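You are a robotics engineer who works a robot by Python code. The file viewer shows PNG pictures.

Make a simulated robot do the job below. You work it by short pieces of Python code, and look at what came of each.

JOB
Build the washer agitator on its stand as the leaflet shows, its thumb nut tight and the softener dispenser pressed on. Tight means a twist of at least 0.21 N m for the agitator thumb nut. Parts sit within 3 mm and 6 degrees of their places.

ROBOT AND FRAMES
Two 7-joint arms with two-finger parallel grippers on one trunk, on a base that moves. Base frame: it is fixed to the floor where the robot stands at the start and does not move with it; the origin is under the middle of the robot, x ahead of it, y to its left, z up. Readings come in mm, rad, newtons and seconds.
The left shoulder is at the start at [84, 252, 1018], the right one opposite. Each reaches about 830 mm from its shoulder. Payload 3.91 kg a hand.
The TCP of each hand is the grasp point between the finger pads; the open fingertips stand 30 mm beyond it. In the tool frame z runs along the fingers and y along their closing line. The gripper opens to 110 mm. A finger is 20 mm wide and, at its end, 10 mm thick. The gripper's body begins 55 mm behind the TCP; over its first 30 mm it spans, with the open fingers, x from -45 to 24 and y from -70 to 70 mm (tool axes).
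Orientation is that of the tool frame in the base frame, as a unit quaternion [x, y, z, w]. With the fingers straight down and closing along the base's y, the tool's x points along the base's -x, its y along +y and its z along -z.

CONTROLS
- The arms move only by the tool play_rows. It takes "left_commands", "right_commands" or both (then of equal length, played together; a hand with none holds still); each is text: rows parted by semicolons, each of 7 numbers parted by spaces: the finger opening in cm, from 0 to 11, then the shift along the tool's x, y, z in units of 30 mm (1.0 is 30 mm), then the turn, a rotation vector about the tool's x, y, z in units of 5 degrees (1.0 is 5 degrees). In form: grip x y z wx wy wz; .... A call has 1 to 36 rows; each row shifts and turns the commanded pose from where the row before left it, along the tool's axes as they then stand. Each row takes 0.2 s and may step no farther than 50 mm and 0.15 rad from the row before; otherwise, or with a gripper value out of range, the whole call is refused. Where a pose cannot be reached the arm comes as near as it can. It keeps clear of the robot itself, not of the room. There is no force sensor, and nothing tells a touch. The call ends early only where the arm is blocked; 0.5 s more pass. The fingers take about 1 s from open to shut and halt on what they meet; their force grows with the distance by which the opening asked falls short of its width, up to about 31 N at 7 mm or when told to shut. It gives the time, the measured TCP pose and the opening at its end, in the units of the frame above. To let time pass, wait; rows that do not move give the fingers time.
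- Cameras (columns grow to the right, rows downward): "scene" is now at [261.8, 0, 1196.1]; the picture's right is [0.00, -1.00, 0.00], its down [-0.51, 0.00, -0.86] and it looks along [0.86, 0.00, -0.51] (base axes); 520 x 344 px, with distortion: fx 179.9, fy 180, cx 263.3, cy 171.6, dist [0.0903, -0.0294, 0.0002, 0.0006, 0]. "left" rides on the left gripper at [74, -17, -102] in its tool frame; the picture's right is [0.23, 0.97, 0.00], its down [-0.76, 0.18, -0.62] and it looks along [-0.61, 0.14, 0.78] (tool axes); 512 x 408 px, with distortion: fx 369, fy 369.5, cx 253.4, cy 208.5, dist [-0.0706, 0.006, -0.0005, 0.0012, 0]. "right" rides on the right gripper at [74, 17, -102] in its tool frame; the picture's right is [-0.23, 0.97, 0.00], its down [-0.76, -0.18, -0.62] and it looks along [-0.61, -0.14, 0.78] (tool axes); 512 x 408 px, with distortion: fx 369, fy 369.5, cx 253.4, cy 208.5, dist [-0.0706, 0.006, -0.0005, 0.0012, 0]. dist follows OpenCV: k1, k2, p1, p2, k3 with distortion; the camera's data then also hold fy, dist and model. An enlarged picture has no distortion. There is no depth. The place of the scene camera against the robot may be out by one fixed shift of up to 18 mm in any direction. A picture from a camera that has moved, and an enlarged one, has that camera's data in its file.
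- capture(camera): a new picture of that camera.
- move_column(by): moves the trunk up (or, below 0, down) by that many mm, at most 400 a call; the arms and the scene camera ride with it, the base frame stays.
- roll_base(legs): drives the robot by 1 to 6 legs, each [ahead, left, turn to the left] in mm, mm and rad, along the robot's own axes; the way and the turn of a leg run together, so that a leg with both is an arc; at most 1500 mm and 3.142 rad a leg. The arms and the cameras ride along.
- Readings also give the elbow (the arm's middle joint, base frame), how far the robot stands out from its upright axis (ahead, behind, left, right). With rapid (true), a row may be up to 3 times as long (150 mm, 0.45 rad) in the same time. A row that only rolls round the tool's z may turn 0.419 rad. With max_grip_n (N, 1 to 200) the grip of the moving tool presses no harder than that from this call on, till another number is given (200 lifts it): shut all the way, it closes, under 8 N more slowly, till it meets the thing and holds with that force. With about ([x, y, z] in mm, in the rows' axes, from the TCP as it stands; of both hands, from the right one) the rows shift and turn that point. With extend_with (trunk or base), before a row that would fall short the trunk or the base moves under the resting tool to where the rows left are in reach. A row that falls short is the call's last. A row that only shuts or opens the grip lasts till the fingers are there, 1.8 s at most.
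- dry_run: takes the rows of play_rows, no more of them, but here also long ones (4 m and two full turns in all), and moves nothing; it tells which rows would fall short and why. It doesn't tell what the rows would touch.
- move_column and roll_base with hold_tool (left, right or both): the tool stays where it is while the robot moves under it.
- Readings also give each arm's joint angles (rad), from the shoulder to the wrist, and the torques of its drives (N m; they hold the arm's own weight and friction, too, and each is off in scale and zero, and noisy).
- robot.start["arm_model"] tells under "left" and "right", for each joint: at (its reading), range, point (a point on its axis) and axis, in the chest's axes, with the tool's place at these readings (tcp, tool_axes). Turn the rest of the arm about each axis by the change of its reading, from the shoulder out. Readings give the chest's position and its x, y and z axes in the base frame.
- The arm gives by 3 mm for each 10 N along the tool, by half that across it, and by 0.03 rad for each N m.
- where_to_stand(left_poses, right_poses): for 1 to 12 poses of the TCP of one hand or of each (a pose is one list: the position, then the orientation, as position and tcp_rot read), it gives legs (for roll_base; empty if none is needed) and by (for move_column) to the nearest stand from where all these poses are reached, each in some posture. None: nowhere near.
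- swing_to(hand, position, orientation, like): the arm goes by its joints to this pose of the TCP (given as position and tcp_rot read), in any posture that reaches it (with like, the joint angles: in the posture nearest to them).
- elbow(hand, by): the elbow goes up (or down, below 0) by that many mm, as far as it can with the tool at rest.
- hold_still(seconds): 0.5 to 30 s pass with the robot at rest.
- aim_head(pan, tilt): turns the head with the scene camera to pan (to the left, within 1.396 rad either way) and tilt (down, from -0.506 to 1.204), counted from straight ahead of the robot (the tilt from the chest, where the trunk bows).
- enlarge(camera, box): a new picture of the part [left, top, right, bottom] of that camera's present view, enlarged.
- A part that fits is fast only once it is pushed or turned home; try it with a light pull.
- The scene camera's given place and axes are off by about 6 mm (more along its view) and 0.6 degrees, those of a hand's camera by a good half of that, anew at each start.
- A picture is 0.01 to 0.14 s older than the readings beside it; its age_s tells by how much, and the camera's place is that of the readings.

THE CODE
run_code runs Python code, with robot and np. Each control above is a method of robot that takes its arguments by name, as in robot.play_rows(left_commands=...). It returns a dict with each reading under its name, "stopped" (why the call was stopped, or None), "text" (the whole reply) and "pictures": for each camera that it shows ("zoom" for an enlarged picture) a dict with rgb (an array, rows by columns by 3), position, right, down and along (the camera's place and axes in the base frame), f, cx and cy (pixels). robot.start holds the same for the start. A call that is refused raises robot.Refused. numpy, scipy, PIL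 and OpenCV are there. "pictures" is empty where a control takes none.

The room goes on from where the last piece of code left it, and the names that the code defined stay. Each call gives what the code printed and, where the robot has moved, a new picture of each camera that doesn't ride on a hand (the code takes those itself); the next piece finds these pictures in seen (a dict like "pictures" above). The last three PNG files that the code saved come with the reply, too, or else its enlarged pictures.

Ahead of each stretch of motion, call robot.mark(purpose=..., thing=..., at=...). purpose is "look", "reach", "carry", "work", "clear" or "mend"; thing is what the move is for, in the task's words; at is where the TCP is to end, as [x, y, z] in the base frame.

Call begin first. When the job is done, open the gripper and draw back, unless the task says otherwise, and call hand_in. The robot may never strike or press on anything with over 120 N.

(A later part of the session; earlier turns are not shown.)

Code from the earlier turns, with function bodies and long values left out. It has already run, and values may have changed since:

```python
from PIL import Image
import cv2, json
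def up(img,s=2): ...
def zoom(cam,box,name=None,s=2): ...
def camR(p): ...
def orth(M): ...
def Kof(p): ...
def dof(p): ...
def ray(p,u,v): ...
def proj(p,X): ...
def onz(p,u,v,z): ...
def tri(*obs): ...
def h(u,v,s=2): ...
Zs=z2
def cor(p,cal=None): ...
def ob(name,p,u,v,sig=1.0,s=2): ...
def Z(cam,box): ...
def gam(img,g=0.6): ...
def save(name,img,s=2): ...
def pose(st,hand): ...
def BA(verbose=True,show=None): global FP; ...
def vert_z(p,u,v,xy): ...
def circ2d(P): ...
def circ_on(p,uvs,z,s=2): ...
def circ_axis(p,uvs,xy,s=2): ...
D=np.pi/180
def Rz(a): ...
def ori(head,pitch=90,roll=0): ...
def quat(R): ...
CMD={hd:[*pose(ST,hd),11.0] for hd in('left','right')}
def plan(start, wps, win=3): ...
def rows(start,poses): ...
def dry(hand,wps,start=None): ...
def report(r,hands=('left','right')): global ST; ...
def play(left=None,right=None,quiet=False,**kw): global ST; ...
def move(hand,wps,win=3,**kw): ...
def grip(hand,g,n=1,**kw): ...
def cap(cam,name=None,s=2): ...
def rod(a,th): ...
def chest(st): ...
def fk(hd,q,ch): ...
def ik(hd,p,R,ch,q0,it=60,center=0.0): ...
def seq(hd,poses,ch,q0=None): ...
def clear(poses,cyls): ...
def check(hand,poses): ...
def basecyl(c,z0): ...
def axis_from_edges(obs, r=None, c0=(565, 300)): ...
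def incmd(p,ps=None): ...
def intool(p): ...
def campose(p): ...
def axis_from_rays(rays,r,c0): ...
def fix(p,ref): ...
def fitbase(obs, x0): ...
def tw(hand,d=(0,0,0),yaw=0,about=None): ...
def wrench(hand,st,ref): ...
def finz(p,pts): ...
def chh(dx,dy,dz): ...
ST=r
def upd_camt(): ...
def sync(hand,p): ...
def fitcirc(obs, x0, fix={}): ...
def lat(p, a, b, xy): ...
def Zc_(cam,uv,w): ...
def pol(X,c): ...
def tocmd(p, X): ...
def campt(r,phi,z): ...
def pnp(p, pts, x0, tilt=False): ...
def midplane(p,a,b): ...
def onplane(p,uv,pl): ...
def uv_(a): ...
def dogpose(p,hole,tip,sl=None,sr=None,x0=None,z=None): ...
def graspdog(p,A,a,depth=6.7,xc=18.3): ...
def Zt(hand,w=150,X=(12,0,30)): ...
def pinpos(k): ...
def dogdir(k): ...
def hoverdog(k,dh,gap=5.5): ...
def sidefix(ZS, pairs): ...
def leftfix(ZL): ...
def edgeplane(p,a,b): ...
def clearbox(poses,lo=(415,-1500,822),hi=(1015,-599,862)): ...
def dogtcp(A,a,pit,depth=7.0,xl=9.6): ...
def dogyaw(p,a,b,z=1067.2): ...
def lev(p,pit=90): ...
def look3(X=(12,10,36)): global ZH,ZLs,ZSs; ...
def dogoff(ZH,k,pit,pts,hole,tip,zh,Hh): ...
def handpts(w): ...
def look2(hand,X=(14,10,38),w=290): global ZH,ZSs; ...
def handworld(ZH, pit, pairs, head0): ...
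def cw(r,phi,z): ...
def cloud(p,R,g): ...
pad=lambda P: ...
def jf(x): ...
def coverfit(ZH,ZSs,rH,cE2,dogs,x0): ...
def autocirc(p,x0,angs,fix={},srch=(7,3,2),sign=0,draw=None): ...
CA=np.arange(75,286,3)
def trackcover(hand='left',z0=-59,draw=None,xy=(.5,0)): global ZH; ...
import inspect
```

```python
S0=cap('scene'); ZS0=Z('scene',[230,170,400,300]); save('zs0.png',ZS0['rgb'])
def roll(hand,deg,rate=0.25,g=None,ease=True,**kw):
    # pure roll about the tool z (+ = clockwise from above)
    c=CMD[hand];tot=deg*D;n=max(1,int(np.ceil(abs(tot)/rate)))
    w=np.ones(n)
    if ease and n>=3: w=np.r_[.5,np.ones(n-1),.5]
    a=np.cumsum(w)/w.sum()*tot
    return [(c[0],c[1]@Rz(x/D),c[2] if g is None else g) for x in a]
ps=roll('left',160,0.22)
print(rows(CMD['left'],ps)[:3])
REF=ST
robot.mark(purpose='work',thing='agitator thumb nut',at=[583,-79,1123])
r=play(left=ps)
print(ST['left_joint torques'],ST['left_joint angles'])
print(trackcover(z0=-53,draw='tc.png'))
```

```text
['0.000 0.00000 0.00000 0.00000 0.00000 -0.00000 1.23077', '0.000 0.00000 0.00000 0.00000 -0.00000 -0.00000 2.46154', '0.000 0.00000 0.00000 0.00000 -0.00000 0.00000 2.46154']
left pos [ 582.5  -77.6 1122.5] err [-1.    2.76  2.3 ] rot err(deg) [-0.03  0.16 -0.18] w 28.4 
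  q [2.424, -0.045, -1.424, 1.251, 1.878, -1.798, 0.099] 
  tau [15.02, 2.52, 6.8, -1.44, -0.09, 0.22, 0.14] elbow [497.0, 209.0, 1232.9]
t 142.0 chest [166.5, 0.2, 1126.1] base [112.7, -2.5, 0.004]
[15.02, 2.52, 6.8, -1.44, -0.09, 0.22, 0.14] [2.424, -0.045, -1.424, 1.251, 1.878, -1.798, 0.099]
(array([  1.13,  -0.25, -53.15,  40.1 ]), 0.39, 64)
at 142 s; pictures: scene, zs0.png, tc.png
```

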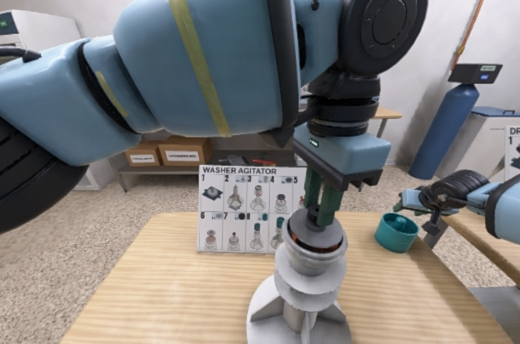

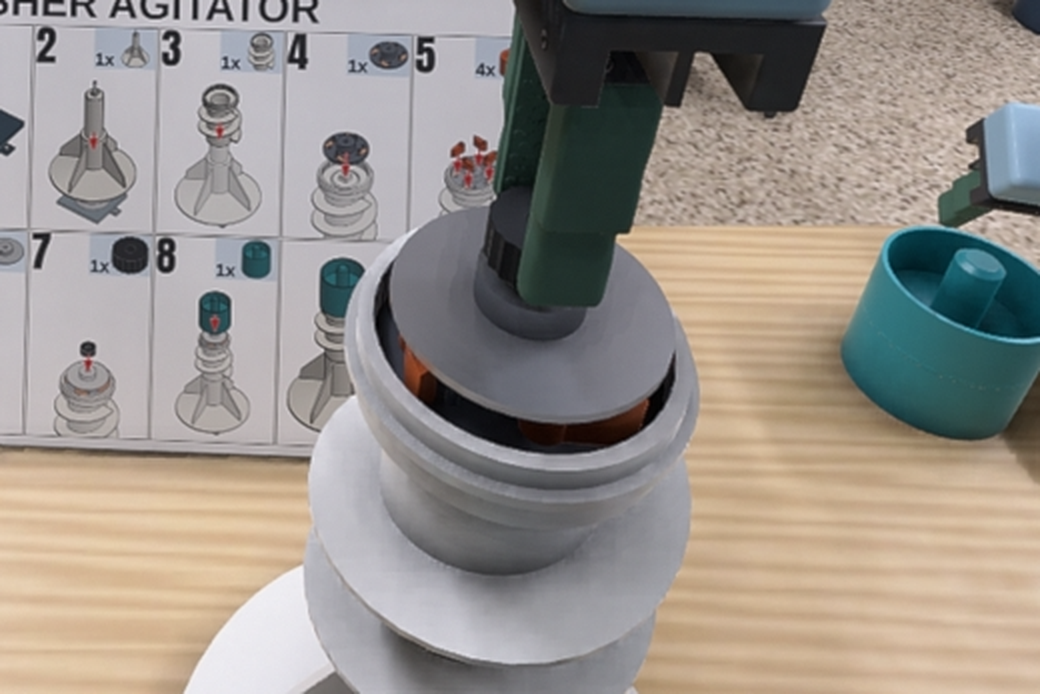

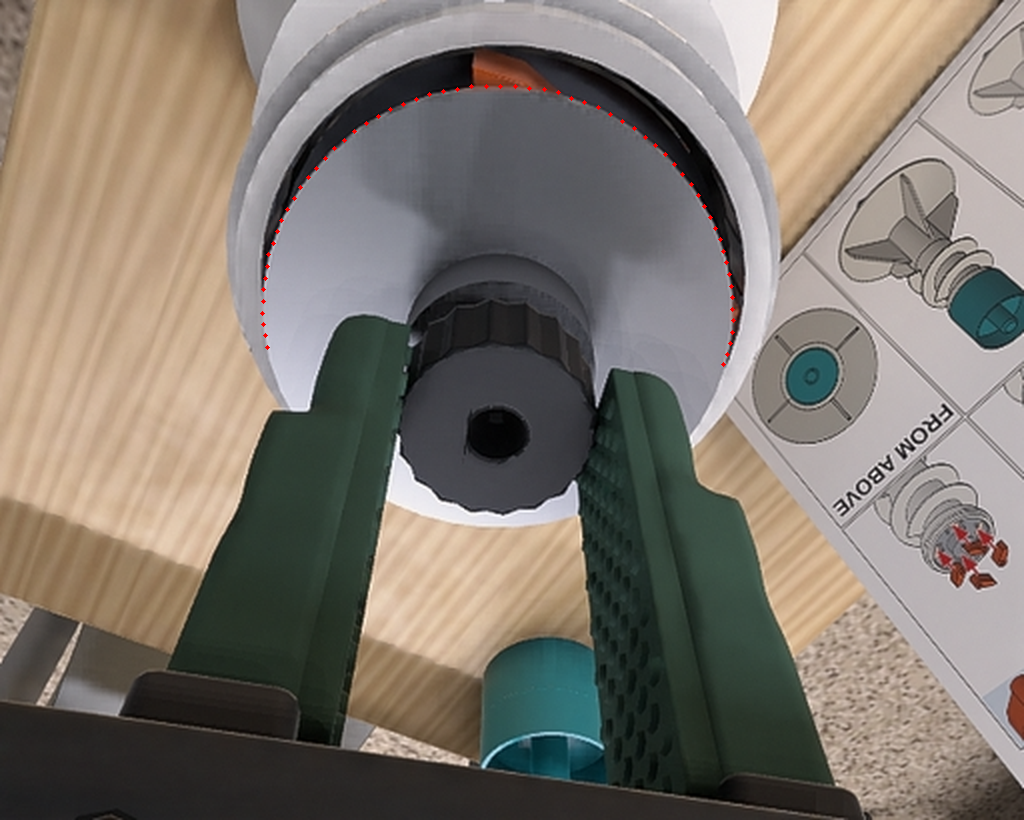

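```python
c=CMD['left']
ps=[(c[0]+[0,0,-1.0],c[1]@Rz(6),0.)]
CM=list(CMD['left']);CMD['left']=list(ps[0]);ps+=roll('left',162,0.25,ease=False);CMD['left']=CM
r=play(left=ps)
print(ST["left joints allow a turn about the tool's z of"] if "left joints allow a turn about the tool's z of" in ST else '')
print(trackcover(z0=-53,draw='tc.png'))
ZS1=Z('scene',[230,170,400,300]); save('zs1.png',ZS1['rgb'])
```

```text
left pos [ 583.5  -78.6 1121.9] err [0.   1.76 2.7 ] rot err(deg) [-0.21 -0.14 -0.26] w 28.4 
  q [2.375, -0.052, -1.36, 1.257, 1.812, -1.838, -2.819] 
  tau [13.83, 1.27, 6.15, -0.78, 0.0, -0.11, 0.14] elbow [499.9, 205.1, 1221.7]
t 144.9 chest [166.4, 0.0, 1126.9] base [112.7, -2.5, 0.004]
[0.175, -6.109]
(array([  0.85,  -0.07, -52.94,  40.1 ]), 0.27, 53)
at 145 s; pictures: scene, tc.png, zs1.png
```

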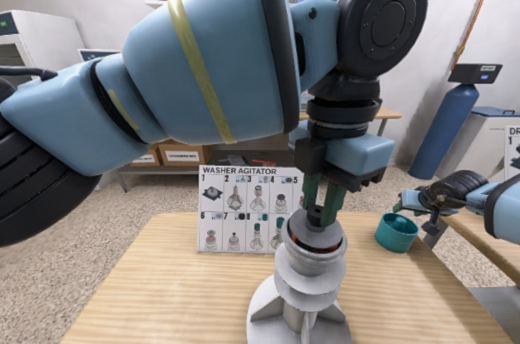

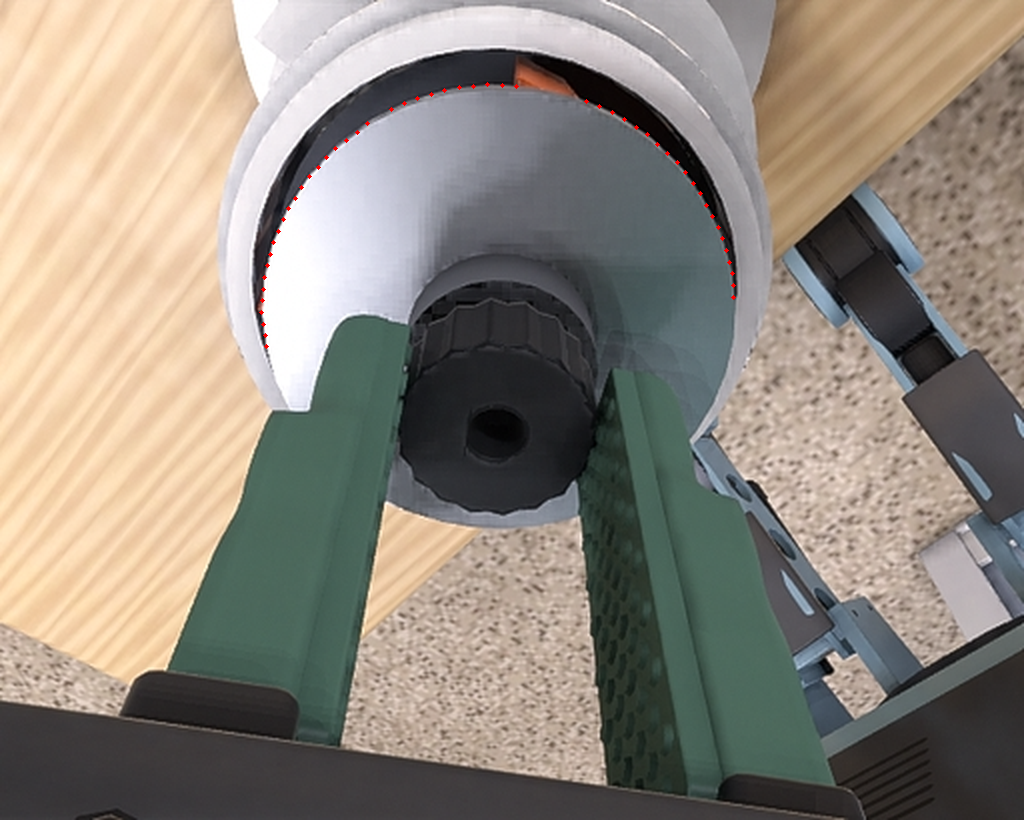

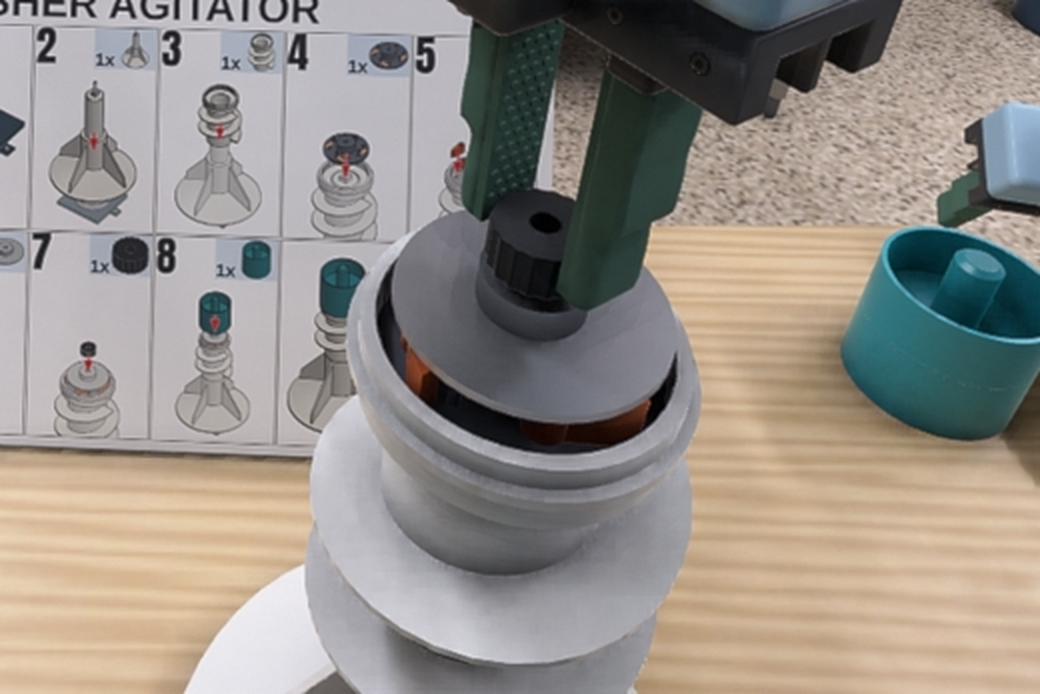

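```python
a=Z('scene',[303,200,333,230]); save('a.png',a['rgb'])
b=Zt('left',120,(5,0,30))
def gam(img,g=0.5): return (255*(img/255.)**g).astype(np.uint8)
save('a.png',gam(a['rgb'])); save('b.png',gam(b['rgb']))
print(a['rgb'].shape,b['rgb'].shape)
```

```text
(347, 520, 3) (410, 512, 3)
at 145 s; pictures: a.png, b.png
```

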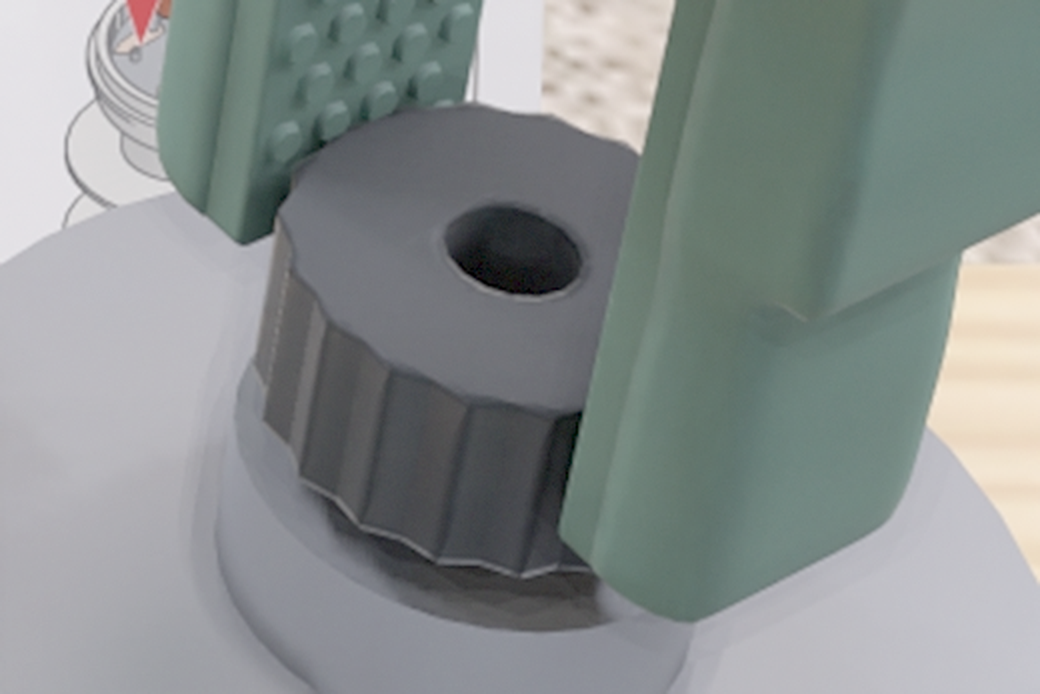

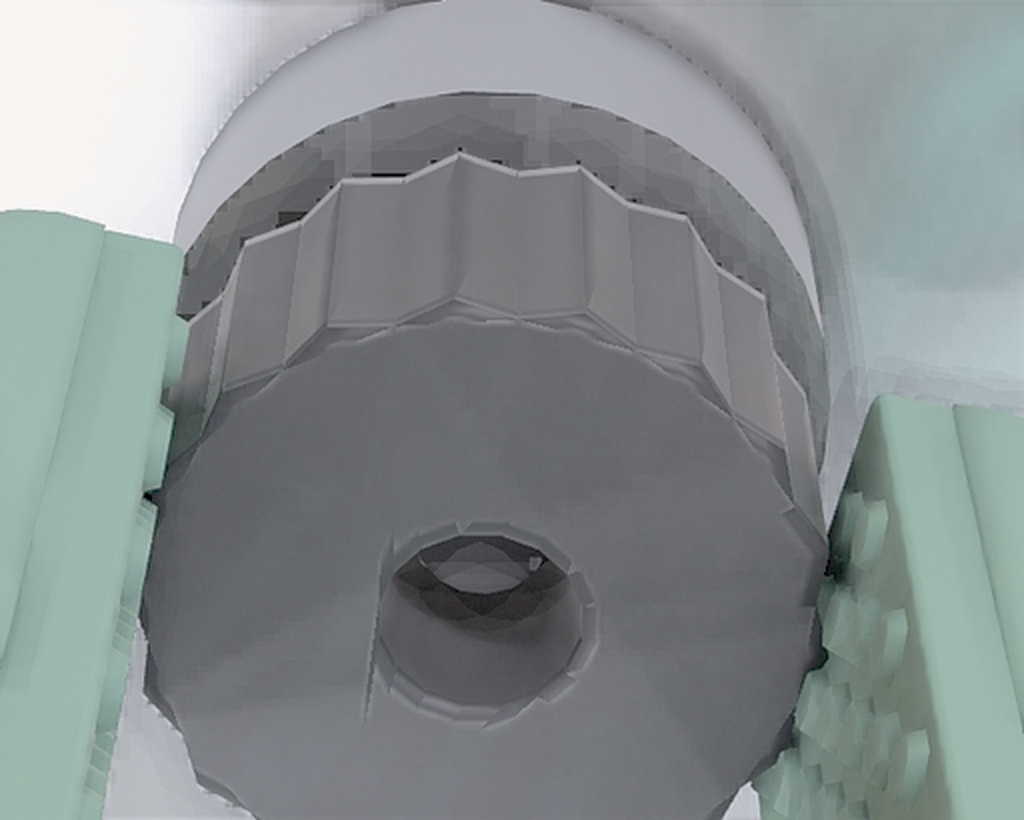

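```python
A=cor(a)
# hub top edge pts, nut bottom rib tips, nut top rib tips (2x px)
hub=[(237,400),(243,450),(275,510),(340,570),(420,612),(500,630),(580,629)]
nb=[(300,477),(363,527),(440,561),(525,575)]
nt=[(277,215),(292,272),(332,328),(392,372),(470,401),(556,412),(480,103),(556,115),(398,107),(330,135)]
hole=[(443,240),(460,212),(500,200),(550,212),(582,255),(570,285),(525,297),(470,282)]
x=fitcirc([(A,hole)],[583,-79,1101,4.3],{2:1101});print('hole',x)
x0=x[0] if isinstance(x,tuple) else x
for nm,pts,r in(('hub',hub,16.2),('nb',nb,15),('nt',nt,15)):
    print(nm,fitcirc([(A,pts)],[x0[0],x0[1],1085,r],{0:x0[0],1:x0[1]}),fitcirc([(A,pts)],[x0[0],x0[1],1085,r],{0:x0[0],1:x0[1],3:r}))
def crop(p): return gam(cv2.resize(p['rgb'][80:180,220:310],None,fx=6,fy=6,interpolation=cv2.INTER_CUBIC),.6)
Image.fromarray(np.hstack([crop(ZS0),crop(ZS1)])).save('cmp.png')
```

```text
hole (array([ 582.18,  -78.29, 1101.  ,    4.49]), 1.07)
hub (array([ 582.18,  -78.29, 1082.68,   15.36]), 1.22) (array([ 582.18,  -78.29, 1083.72,   16.2 ]), 3.01)
nb (array([ 582.18,  -78.29, 1086.8 ,   14.69]), 0.13) (array([ 582.18,  -78.29, 1087.13,   15.  ]), 0.26)
nt (array([ 582.18,  -78.29, 1100.68,   14.88]), 1.07) (array([ 582.18,  -78.29, 1100.7 ,   15.  ]), 1.29)
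at 145 s; pictures: cmp.png
```

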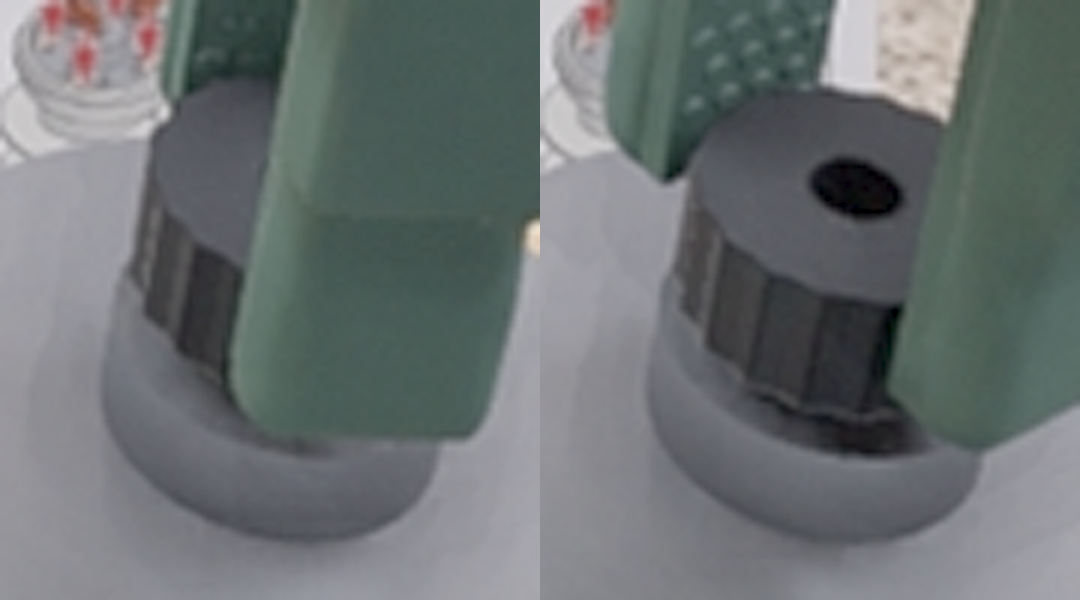

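```python
def chain(hand,*segs):
    keep=list(CMD[hand]);out=[]
    for s in segs:
        ps=s();out+=ps;CMD[hand]=list(ps[-1])
    CMD[hand]=keep;return out
def step(hand,d=(0,0,0),deg=0,g=None):
    c=CMD[hand];return [(c[0]+np.array(d,float),c[1]@Rz(deg),c[2] if g is None else g)]
L_='left'
ps=chain(L_,lambda:step(L_,g=4.0),lambda:step(L_,(-.4,.9,-1.0),-8),lambda:roll(L_,-320,0.41,ease=False))
robot.mark(purpose='work',thing='agitator thumb nut',at=[583,-79,1118])
r=play(left=ps)
print(trackcover(z0=-49,draw='tc.png'))
a2=Z('scene',[303,200,333,230]); save('a.png',gam(a2['rgb']))
```

```text
left pos [ 581.9  -77.7 1119.3] err [-1.2   1.76  1.1 ] rot err(deg) [-0.   -0.16  0.06] w 40.5 
  q [2.794, -0.087, -1.96, 1.269, 2.398, -1.443, 2.69] 
  tau [14.52, 5.58, 5.88, -4.82, -0.05, 0.01, 0.12] elbow [437.9, 193.4, 1325.4]
t 148.8 chest [166.2, -0.3, 1124.6] base [112.7, -2.5, 0.004]
(array([ -0.61,  -0.83, -49.38,  40.1 ]), 0.34, 56)
at 149 s; pictures: scene, tc.png, a.png
```

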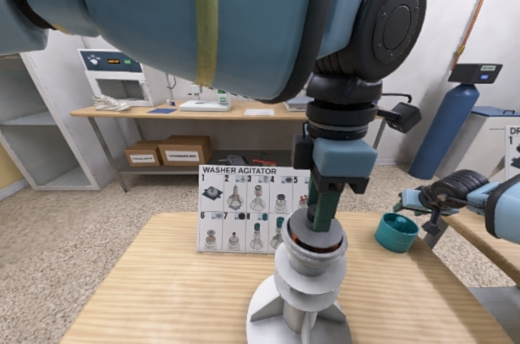

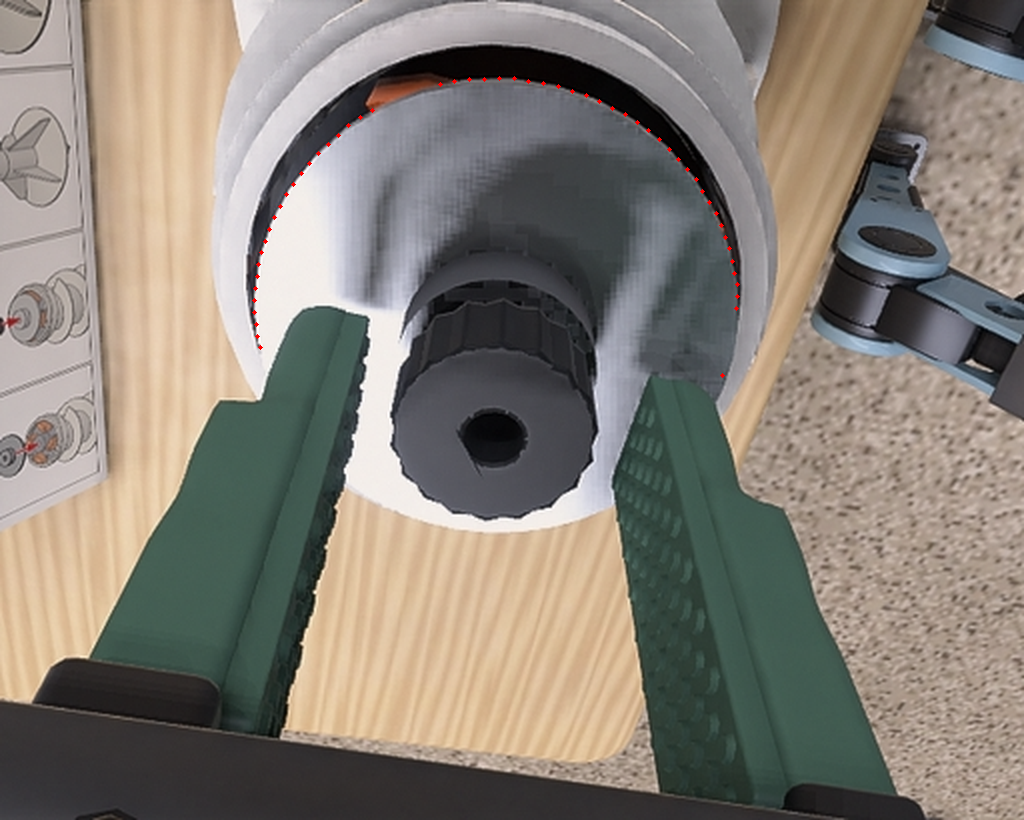

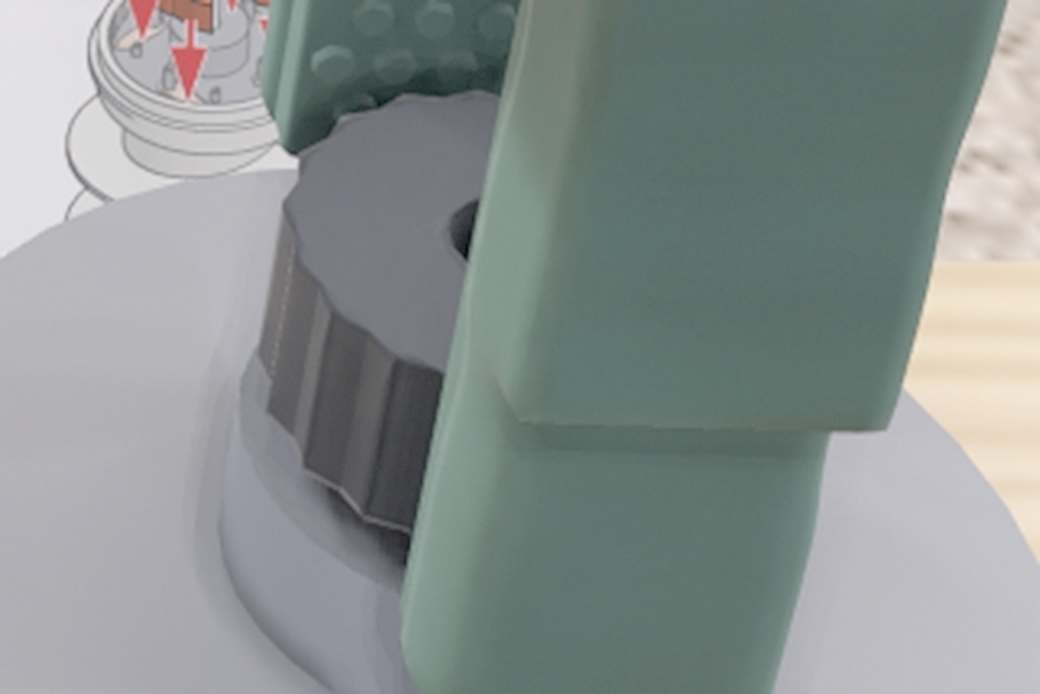

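```python
KEY="left joints allow a turn about the tool's z of"
print(ST.get(KEY))
ps=chain(L_,lambda:step(L_,g=0.),lambda:step(L_,(0,0,-1.8),7),lambda:roll(L_,316,0.3,ease=False))
r=play(left=ps)
print(ST.get(KEY))
print(trackcover(z0=-49,draw='tc.png'))
a3=Z('scene',[303,200,333,230]); save('a.png',gam(a3['rgb']))
```

```text
[5.934, -0.349]
left pos [ 582.1  -77.8 1117.3] err [-1.    1.66  0.9 ] rot err(deg) [ 0.1  -0.05 -0.18] w 28.5 
  q [2.375, -0.049, -1.375, 1.265, 1.819, -1.829, -2.726] 
  tau [14.67, 1.78, 6.9, -0.79, -0.17, 0.07, 0.12] elbow [496.4, 208.2, 1225.4]
t 154.1 chest [165.8, -0.4, 1127.6] base [112.7, -2.5, 0.004]
[0.175, -6.109]
(array([ -0.76,  -0.06, -48.26,  40.1 ]), 0.36, 55)
at 154 s; pictures: scene, tc.png, a.png
```

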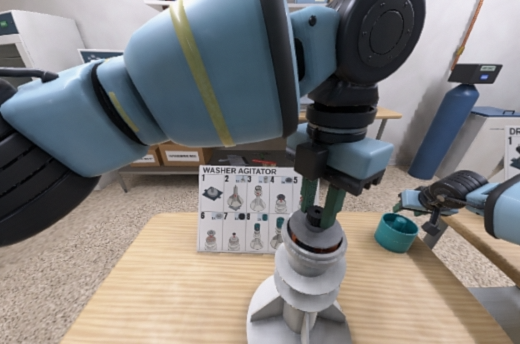

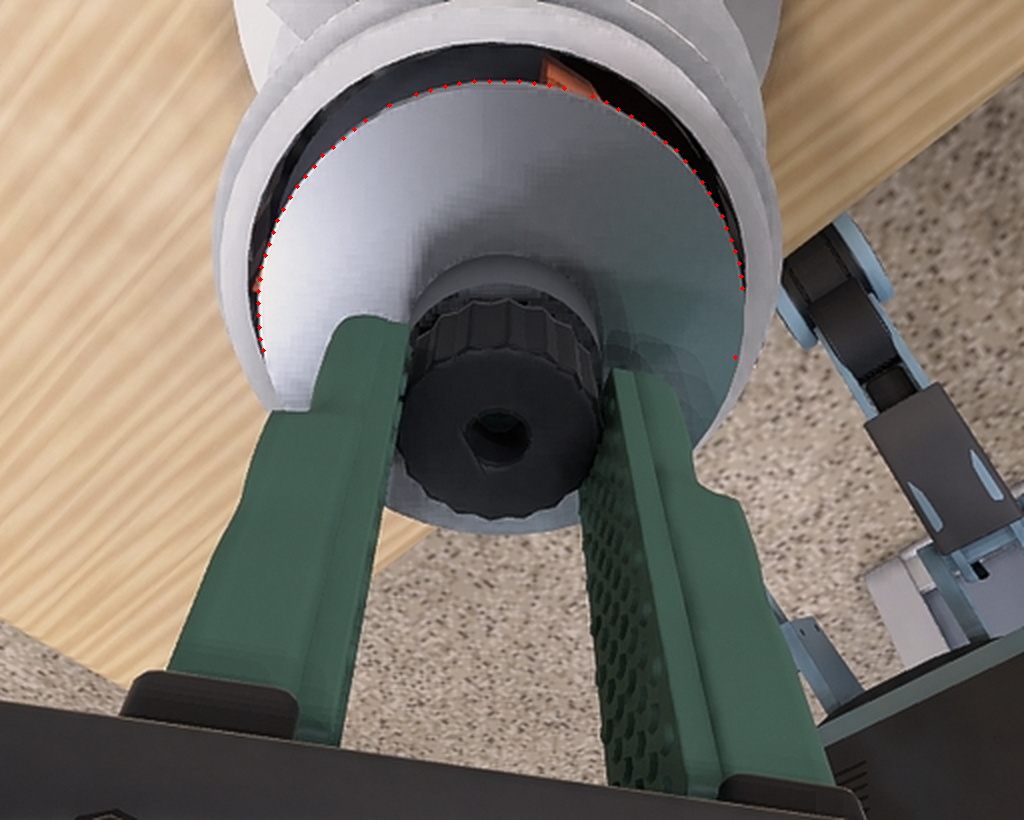

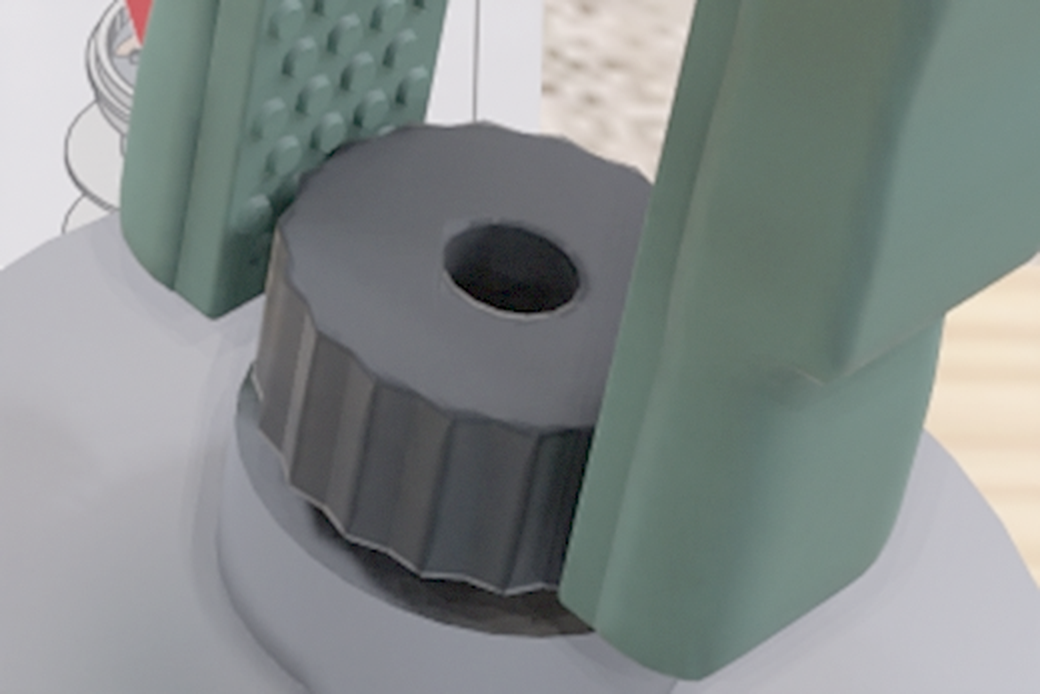

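```python
b=Zt('left',150,(5,0,32)); save('b.png',gam(b['rgb']))
B=lev(b)
angs=np.arange(110,251,4)
print('hub top',autocirc(B,[-.76,-.06,-37,16],angs,{0:-.76,1:-.06},draw='hb.png',sign=1))
for r_ in (15.5,16,16.2): print(r_,autocirc(B,[-.76,-.06,-37,16],angs,{0:-.76,1:-.06,3:r_},sign=1))
print('hub foot',autocirc(B,[-.76,-.06,-48.3,16],angs,{0:-.76,1:-.06,2:-48.26},sign=0))
```

```text
hub top (array([ -0.76,  -0.06, -35.01,  16.02]), 0.37, 33)
15.5 (array([ -0.76,  -0.06, -36.38,  15.5 ]), 0.56, 24)
16 (array([ -0.76,  -0.06, -35.05,  16.  ]), 0.4, 34)
16.2 (array([ -0.76,  -0.06, -34.48,  16.2 ]), 0.65, 29)
hub foot (array([ -0.76,  -0.06, -48.26,  15.57]), 0.52, 18)
at 154 s; pictures: b.png, hb.png
```

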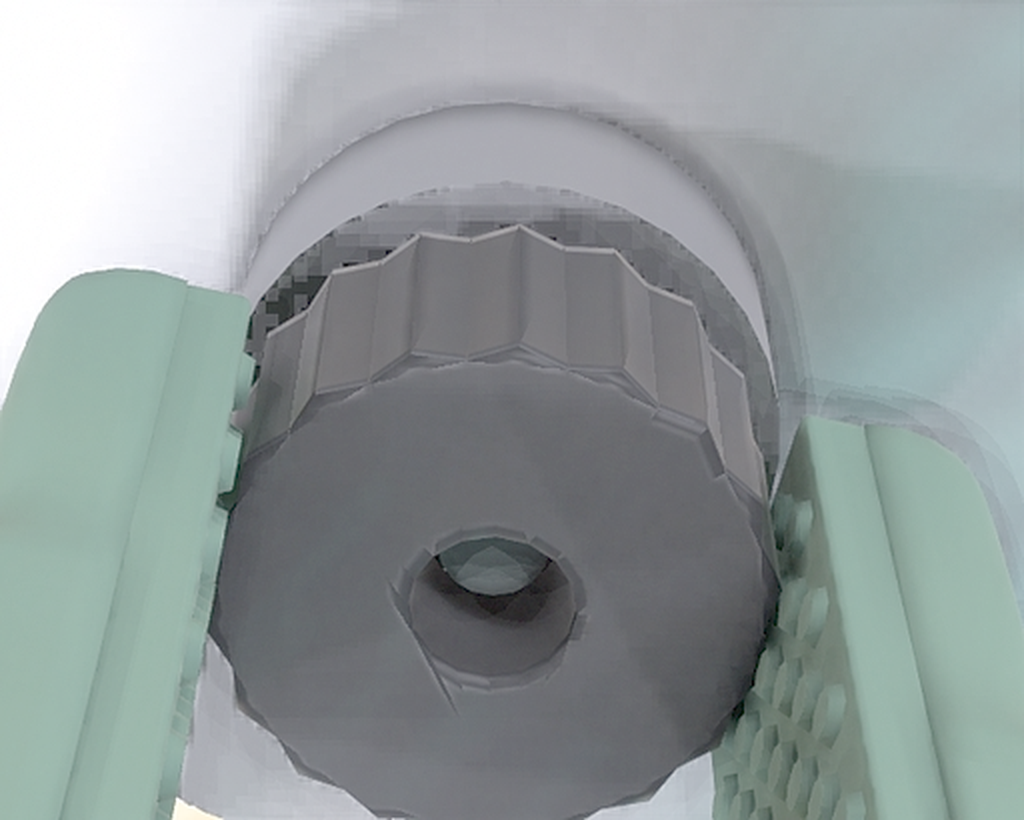

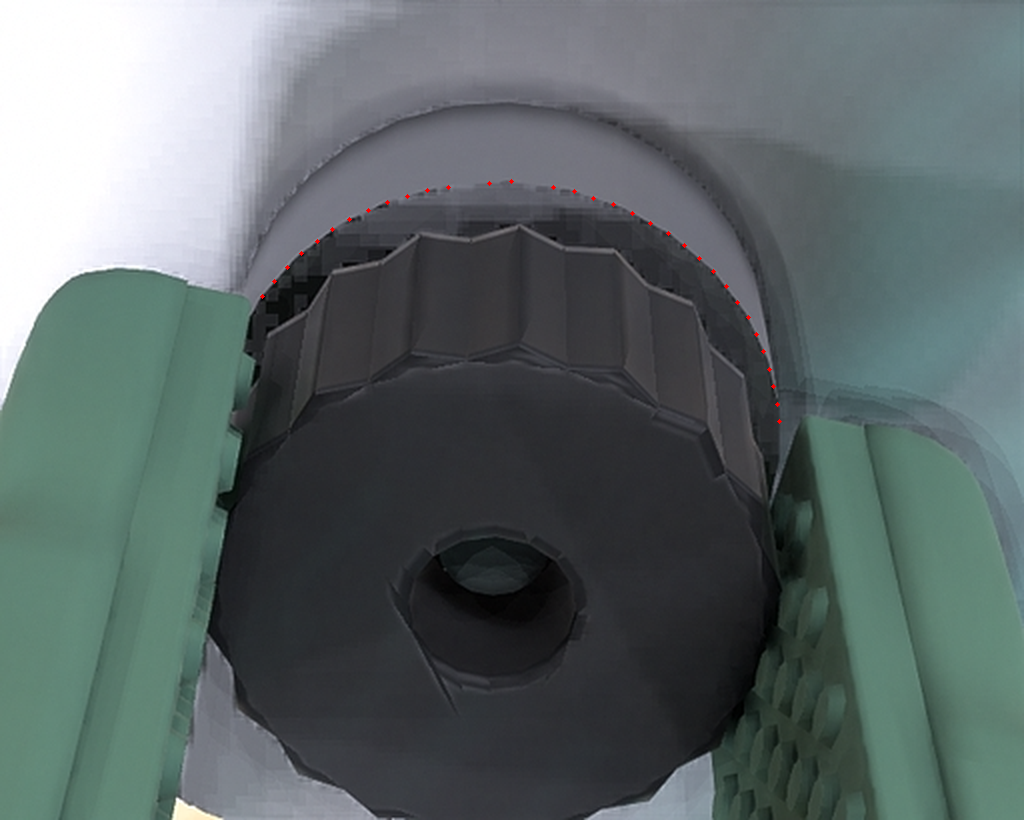

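```python
nb=[(333,270),(420,233),(520,226),(615,251),(693,304),(742,374),(268,335)]
nt=[(313,397),(411,354),(521,346),(625,371),(704,432)]
print(fitcirc([(B,nb)],[-.76,-.06,-32,15],{0:-.76,1:-.06}),fitcirc([(B,nb)],[-.76,-.06,-32,15],{0:-.76,1:-.06,3:15}),fitcirc([(B,nb)],[-.76,-.06,-32,15],{3:15}))
print(fitcirc([(B,nt)],[-.76,-.06,-19,15],{0:-.76,1:-.06,3:15}),fitcirc([(B,nt)],[-.76,-.06,-19,15],{3:15}))
A3=cor(a3)
hole=[(443,262),(462,231),(500,221),(550,234),(580,275),(566,306),(525,318),(470,302)]
x=fitcirc([(A3,hole)],[583,-79,1101,4.3],{2:1101});print('hole',x);x0=x[0]
hub=[(237,410),(245,455),(280,515),(340,572),(420,615),(500,634),(580,634)]
nb=[(259,428),(289,485),(346,537),(421,574),(505,593)]
for nm,pts,r in(('hub',hub,16.),('nb',nb,15)):
    print(nm,fitcirc([(A3,pts)],[x0[0],x0[1],1085,r],{0:x0[0],1:x0[1]}),fitcirc([(A3,pts)],[x0[0],x0[1],1085,r],{0:x0[0],1:x0[1],3:r}))
```

```text
(array([ -0.76,  -0.06, -32.35,  14.84]), 0.65) (array([ -0.76,  -0.06, -31.89,  15.  ]), 0.82) (array([ -0.17,  -0.05, -33.27,  15.  ]), 0.26)
(array([ -0.76,  -0.06, -18.13,  15.  ]), 1.59) (array([  2.5 ,   0.46, -25.  ,  15.  ]), 0.72)
hole (array([ 580.58,  -77.91, 1101.  ,    4.42]), 0.99)
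hub (array([ 580.58,  -77.91, 1084.29,   15.31]), 1.52) (array([ 580.58,  -77.91, 1085.15,   16.  ]), 2.65)
nb (array([ 580.58,  -77.91, 1086.97,   14.63]), 0.25) (array([ 580.58,  -77.91, 1087.41,   15.  ]), 0.79)
at 154 s; pictures: none, as the robot has not moved
```

```python
ps=chain(L_,lambda:step(L_,g=4.0),lambda:step(L_,(.4,-.4,0.3),-8),lambda:roll(L_,-317,0.41,ease=False))
r=play(left=ps)
print(ST.get(KEY),trackcover(z0=-48))
ps=chain(L_,lambda:step(L_,g=0.),lambda:step(L_,(0,0,-1.3),7),lambda:roll(L_,318,0.3,ease=False))
r=play(left=ps)
print(ST.get(KEY))
print(trackcover(z0=-47.5))
b=Zt('left',150,(5,0,32)); save('b.png',gam(b['rgb']))
a4=Z('scene',[303,200,333,230]); save('a.png',gam(a4['rgb']))
```

```text
left pos [ 583.1  -78.9 1116.4] err [-0.4   0.96 -0.3 ] rot err(deg) [-0.    0.16  0.16] w 40.5 
  q [2.791, -0.091, -1.965, 1.26, 2.405, -1.445, 2.719] 
  tau [14.96, 5.68, 6.0, -4.41, -0.11, 0.04, 0.13] elbow [439.5, 195.6, 1325.8]
t 158.0 chest [166.8, -0.1, 1126.0] base [112.7, -2.5, 0.004]
[5.934, -0.349] (array([  0.06,  -0.45, -48.33,  40.1 ]), 0.34, 59)
left pos [ 583.4  -79.4 1117.7] err [-0.1   0.46  2.3 ] rot err(deg) [ 0.1  -0.05 -0.28] w 28.9 
  q [2.391, -0.051, -1.379, 1.26, 1.829, -1.827, -2.733] 
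  tau [16.29, 2.8, 7.63, -1.27, -0.25, 0.14, 0.21] elbow [498.7, 207.7, 1219.8]
t 163.1 chest [166.2, 0.3, 1122.4] base [112.7, -2.4, 0.004]
[0.175, -6.109]
(array([ -0.13,  -0.13, -46.73,  40.1 ]), 0.3, 56)
at 163 s; pictures: scene, b.png, a.png
```

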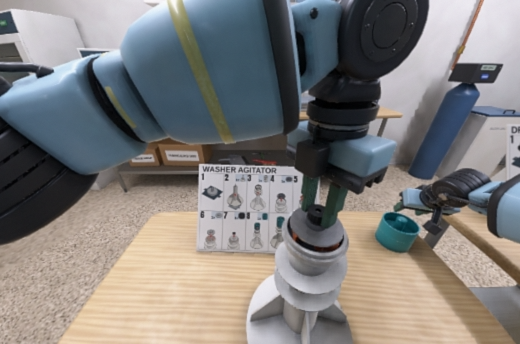

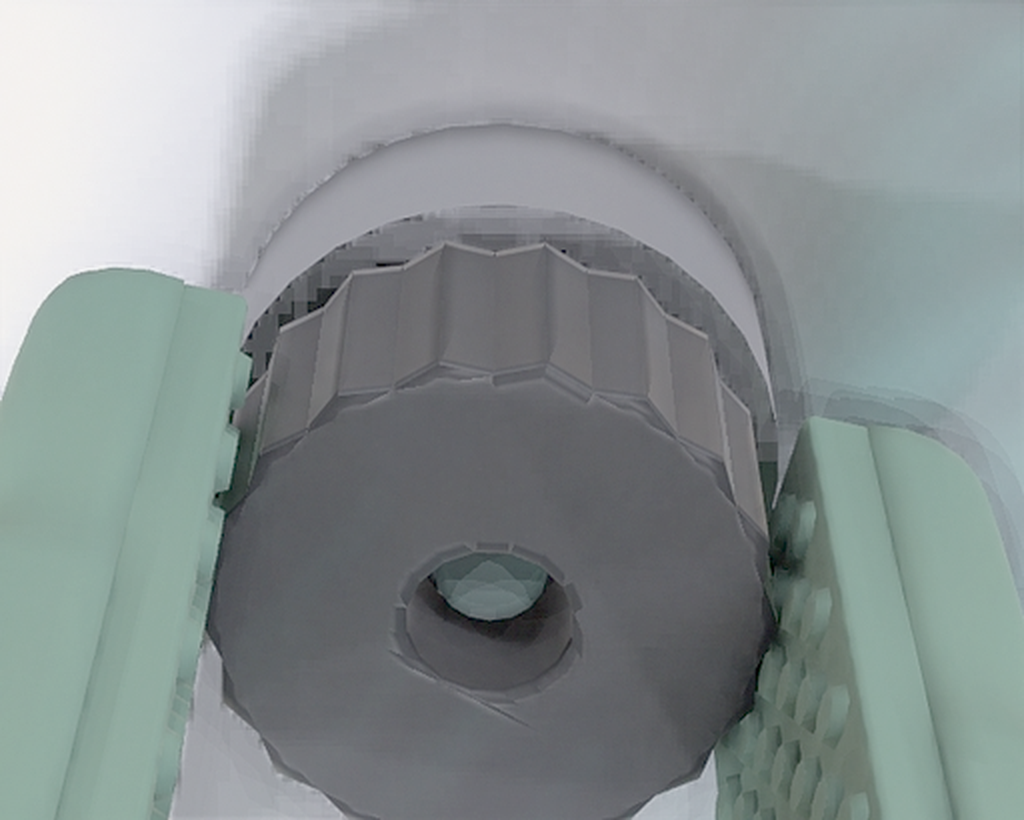

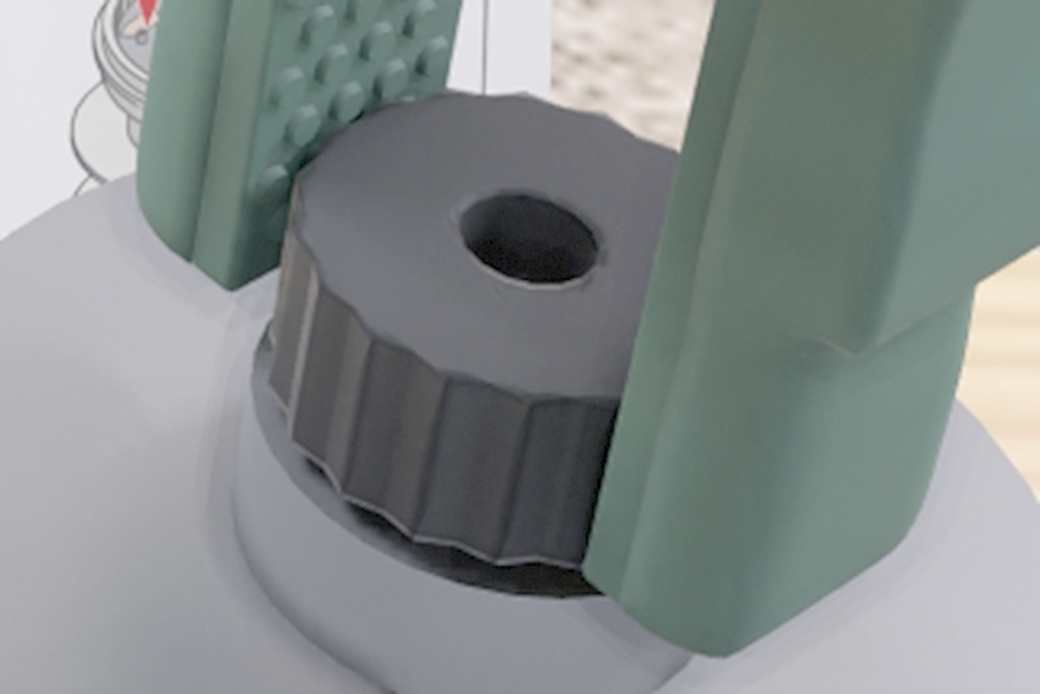

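```python
ps=chain(L_,lambda:step(L_,g=4.0),lambda:step(L_,(0,0,0.9),-8),lambda:roll(L_,-317,0.41,ease=False))
r=play(left=ps)
print(ST.get(KEY),trackcover(z0=-48))
ps=chain(L_,lambda:step(L_,g=0.),lambda:step(L_,(0,0,-1.0),7),lambda:roll(L_,243,0.3,ease=False))
r=play(left=ps,max_grip_n=12)
print(ST.get(KEY))
tc=trackcover(z0=-47);print(tc)
b=Zt('left',150,(5,0,32)); save('b.png',gam(b['rgb']))
a5=Z('scene',[303,200,333,230]); save('a.png',gam(a5['rgb']))
```

```text
left pos [ 583.1  -79.8 1118. ] err [-0.4   0.06  1.7 ] rot err(deg) [0.08 0.08 0.08] w 39.9 
  q [2.782, -0.089, -1.953, 1.264, 2.388, -1.449, 2.728] 
  tau [15.28, 4.9, 5.55, -4.89, 0.07, 0.14, 0.17] elbow [441.1, 193.9, 1322.6]
t 166.8 chest [165.9, -0.5, 1124.9] base [112.6, -2.5, 0.004]
[5.934, -0.349] (array([  0.23,  -0.49, -47.05,  40.1 ]), 0.23, 56)
left pos [ 581.4  -77.8 1114.7] err [-2.1   2.06 -0.6 ] rot err(deg) [-0.11 -0.02 -0.44] w 29.0 
  q [2.386, -0.047, -1.377, 1.269, 1.824, -1.826, -1.419] 
  tau [16.52, 2.14, 7.52, -0.38, 0.29, 0.04, 0.22] elbow [497.4, 208.1, 1220.9]
t 171.5 chest [167.8, -0.0, 1123.7] base [112.7, -2.5, 0.004]
[1.571, -4.712]
(array([  0.75,   0.07, -46.19,  40.1 ]), 0.24, 55)
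at 172 s; pictures: scene, b.png, a.png
```

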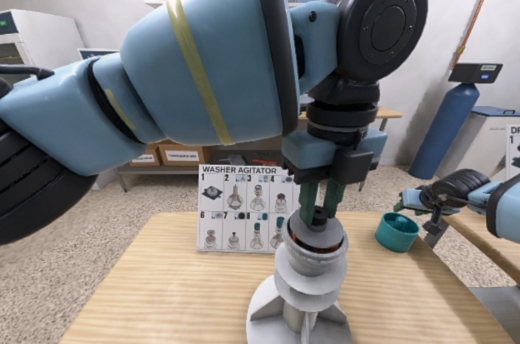

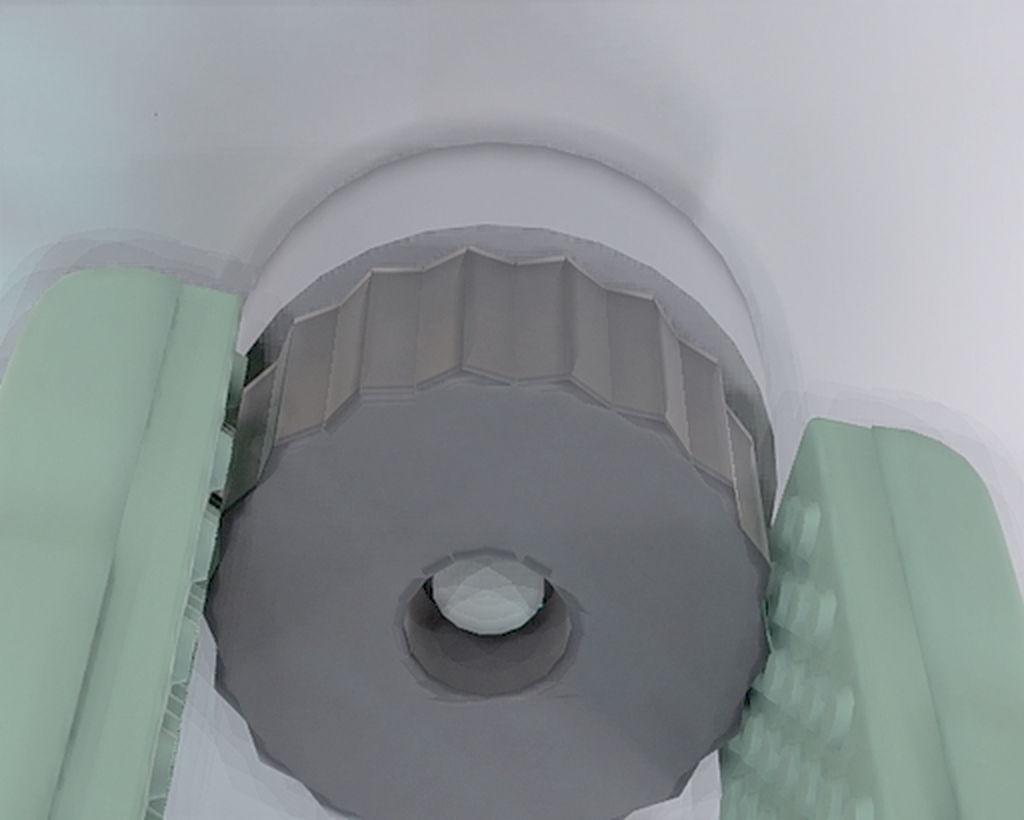

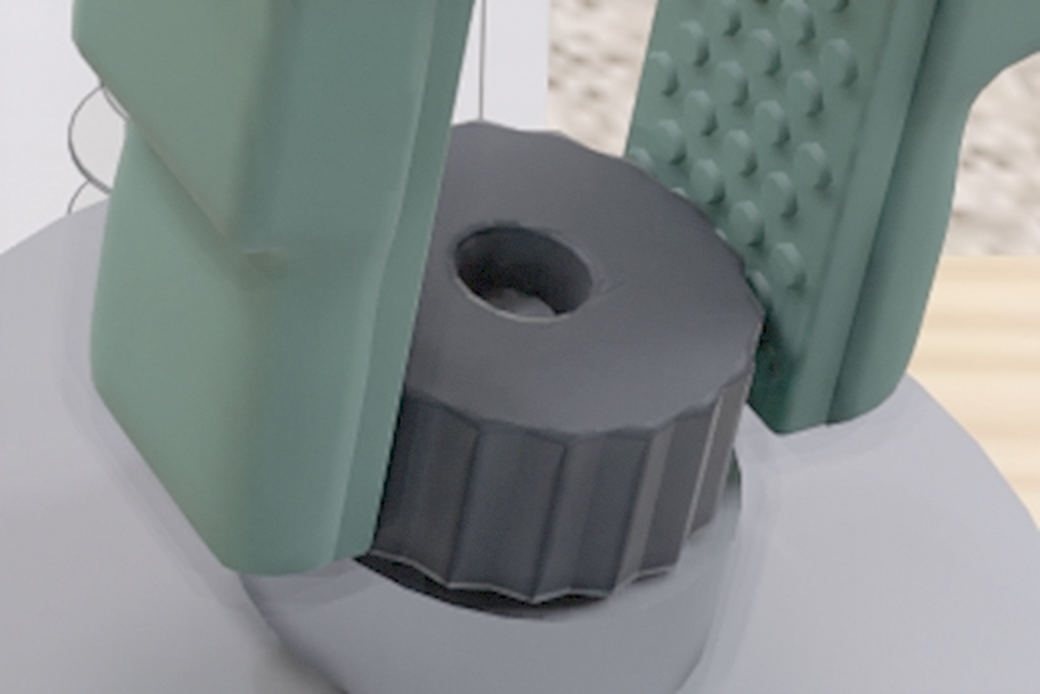

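```python
F0=Z('scene',[240,262,360,342]); save('f0.png',F0['rgb'])
b5=b
ps=roll(L_,78,0.25,ease=False)
r=play(left=ps)
print(ST.get(KEY))
tc=trackcover(z0=-46);print(tc)
b=Zt('left',150,(5,0,32)); save('b.png',gam(b['rgb']))
a6=Z('scene',[303,200,333,230]); save('a.png',gam(a6['rgb']))
```

```text
left pos [ 580.9  -77.7 1114.6] err [-2.6   2.16 -0.7 ] rot err(deg) [-0.06 -0.1  -0.15] w 29.0 
  q [2.402, -0.042, -1.398, 1.276, 1.845, -1.808, -2.777] 
  tau [17.89, 3.23, 9.08, -1.27, 0.13, -0.03, 0.23] elbow [497.6, 207.3, 1225.7]
t 173.7 chest [168.1, -0.1, 1123.4] base [112.7, -2.5, 0.004]
[0.175, -5.934]
(array([  0.42,  -0.08, -46.22,  40.1 ]), 0.21, 56)
at 174 s; pictures: scene, f0.png, b.png, a.png
```

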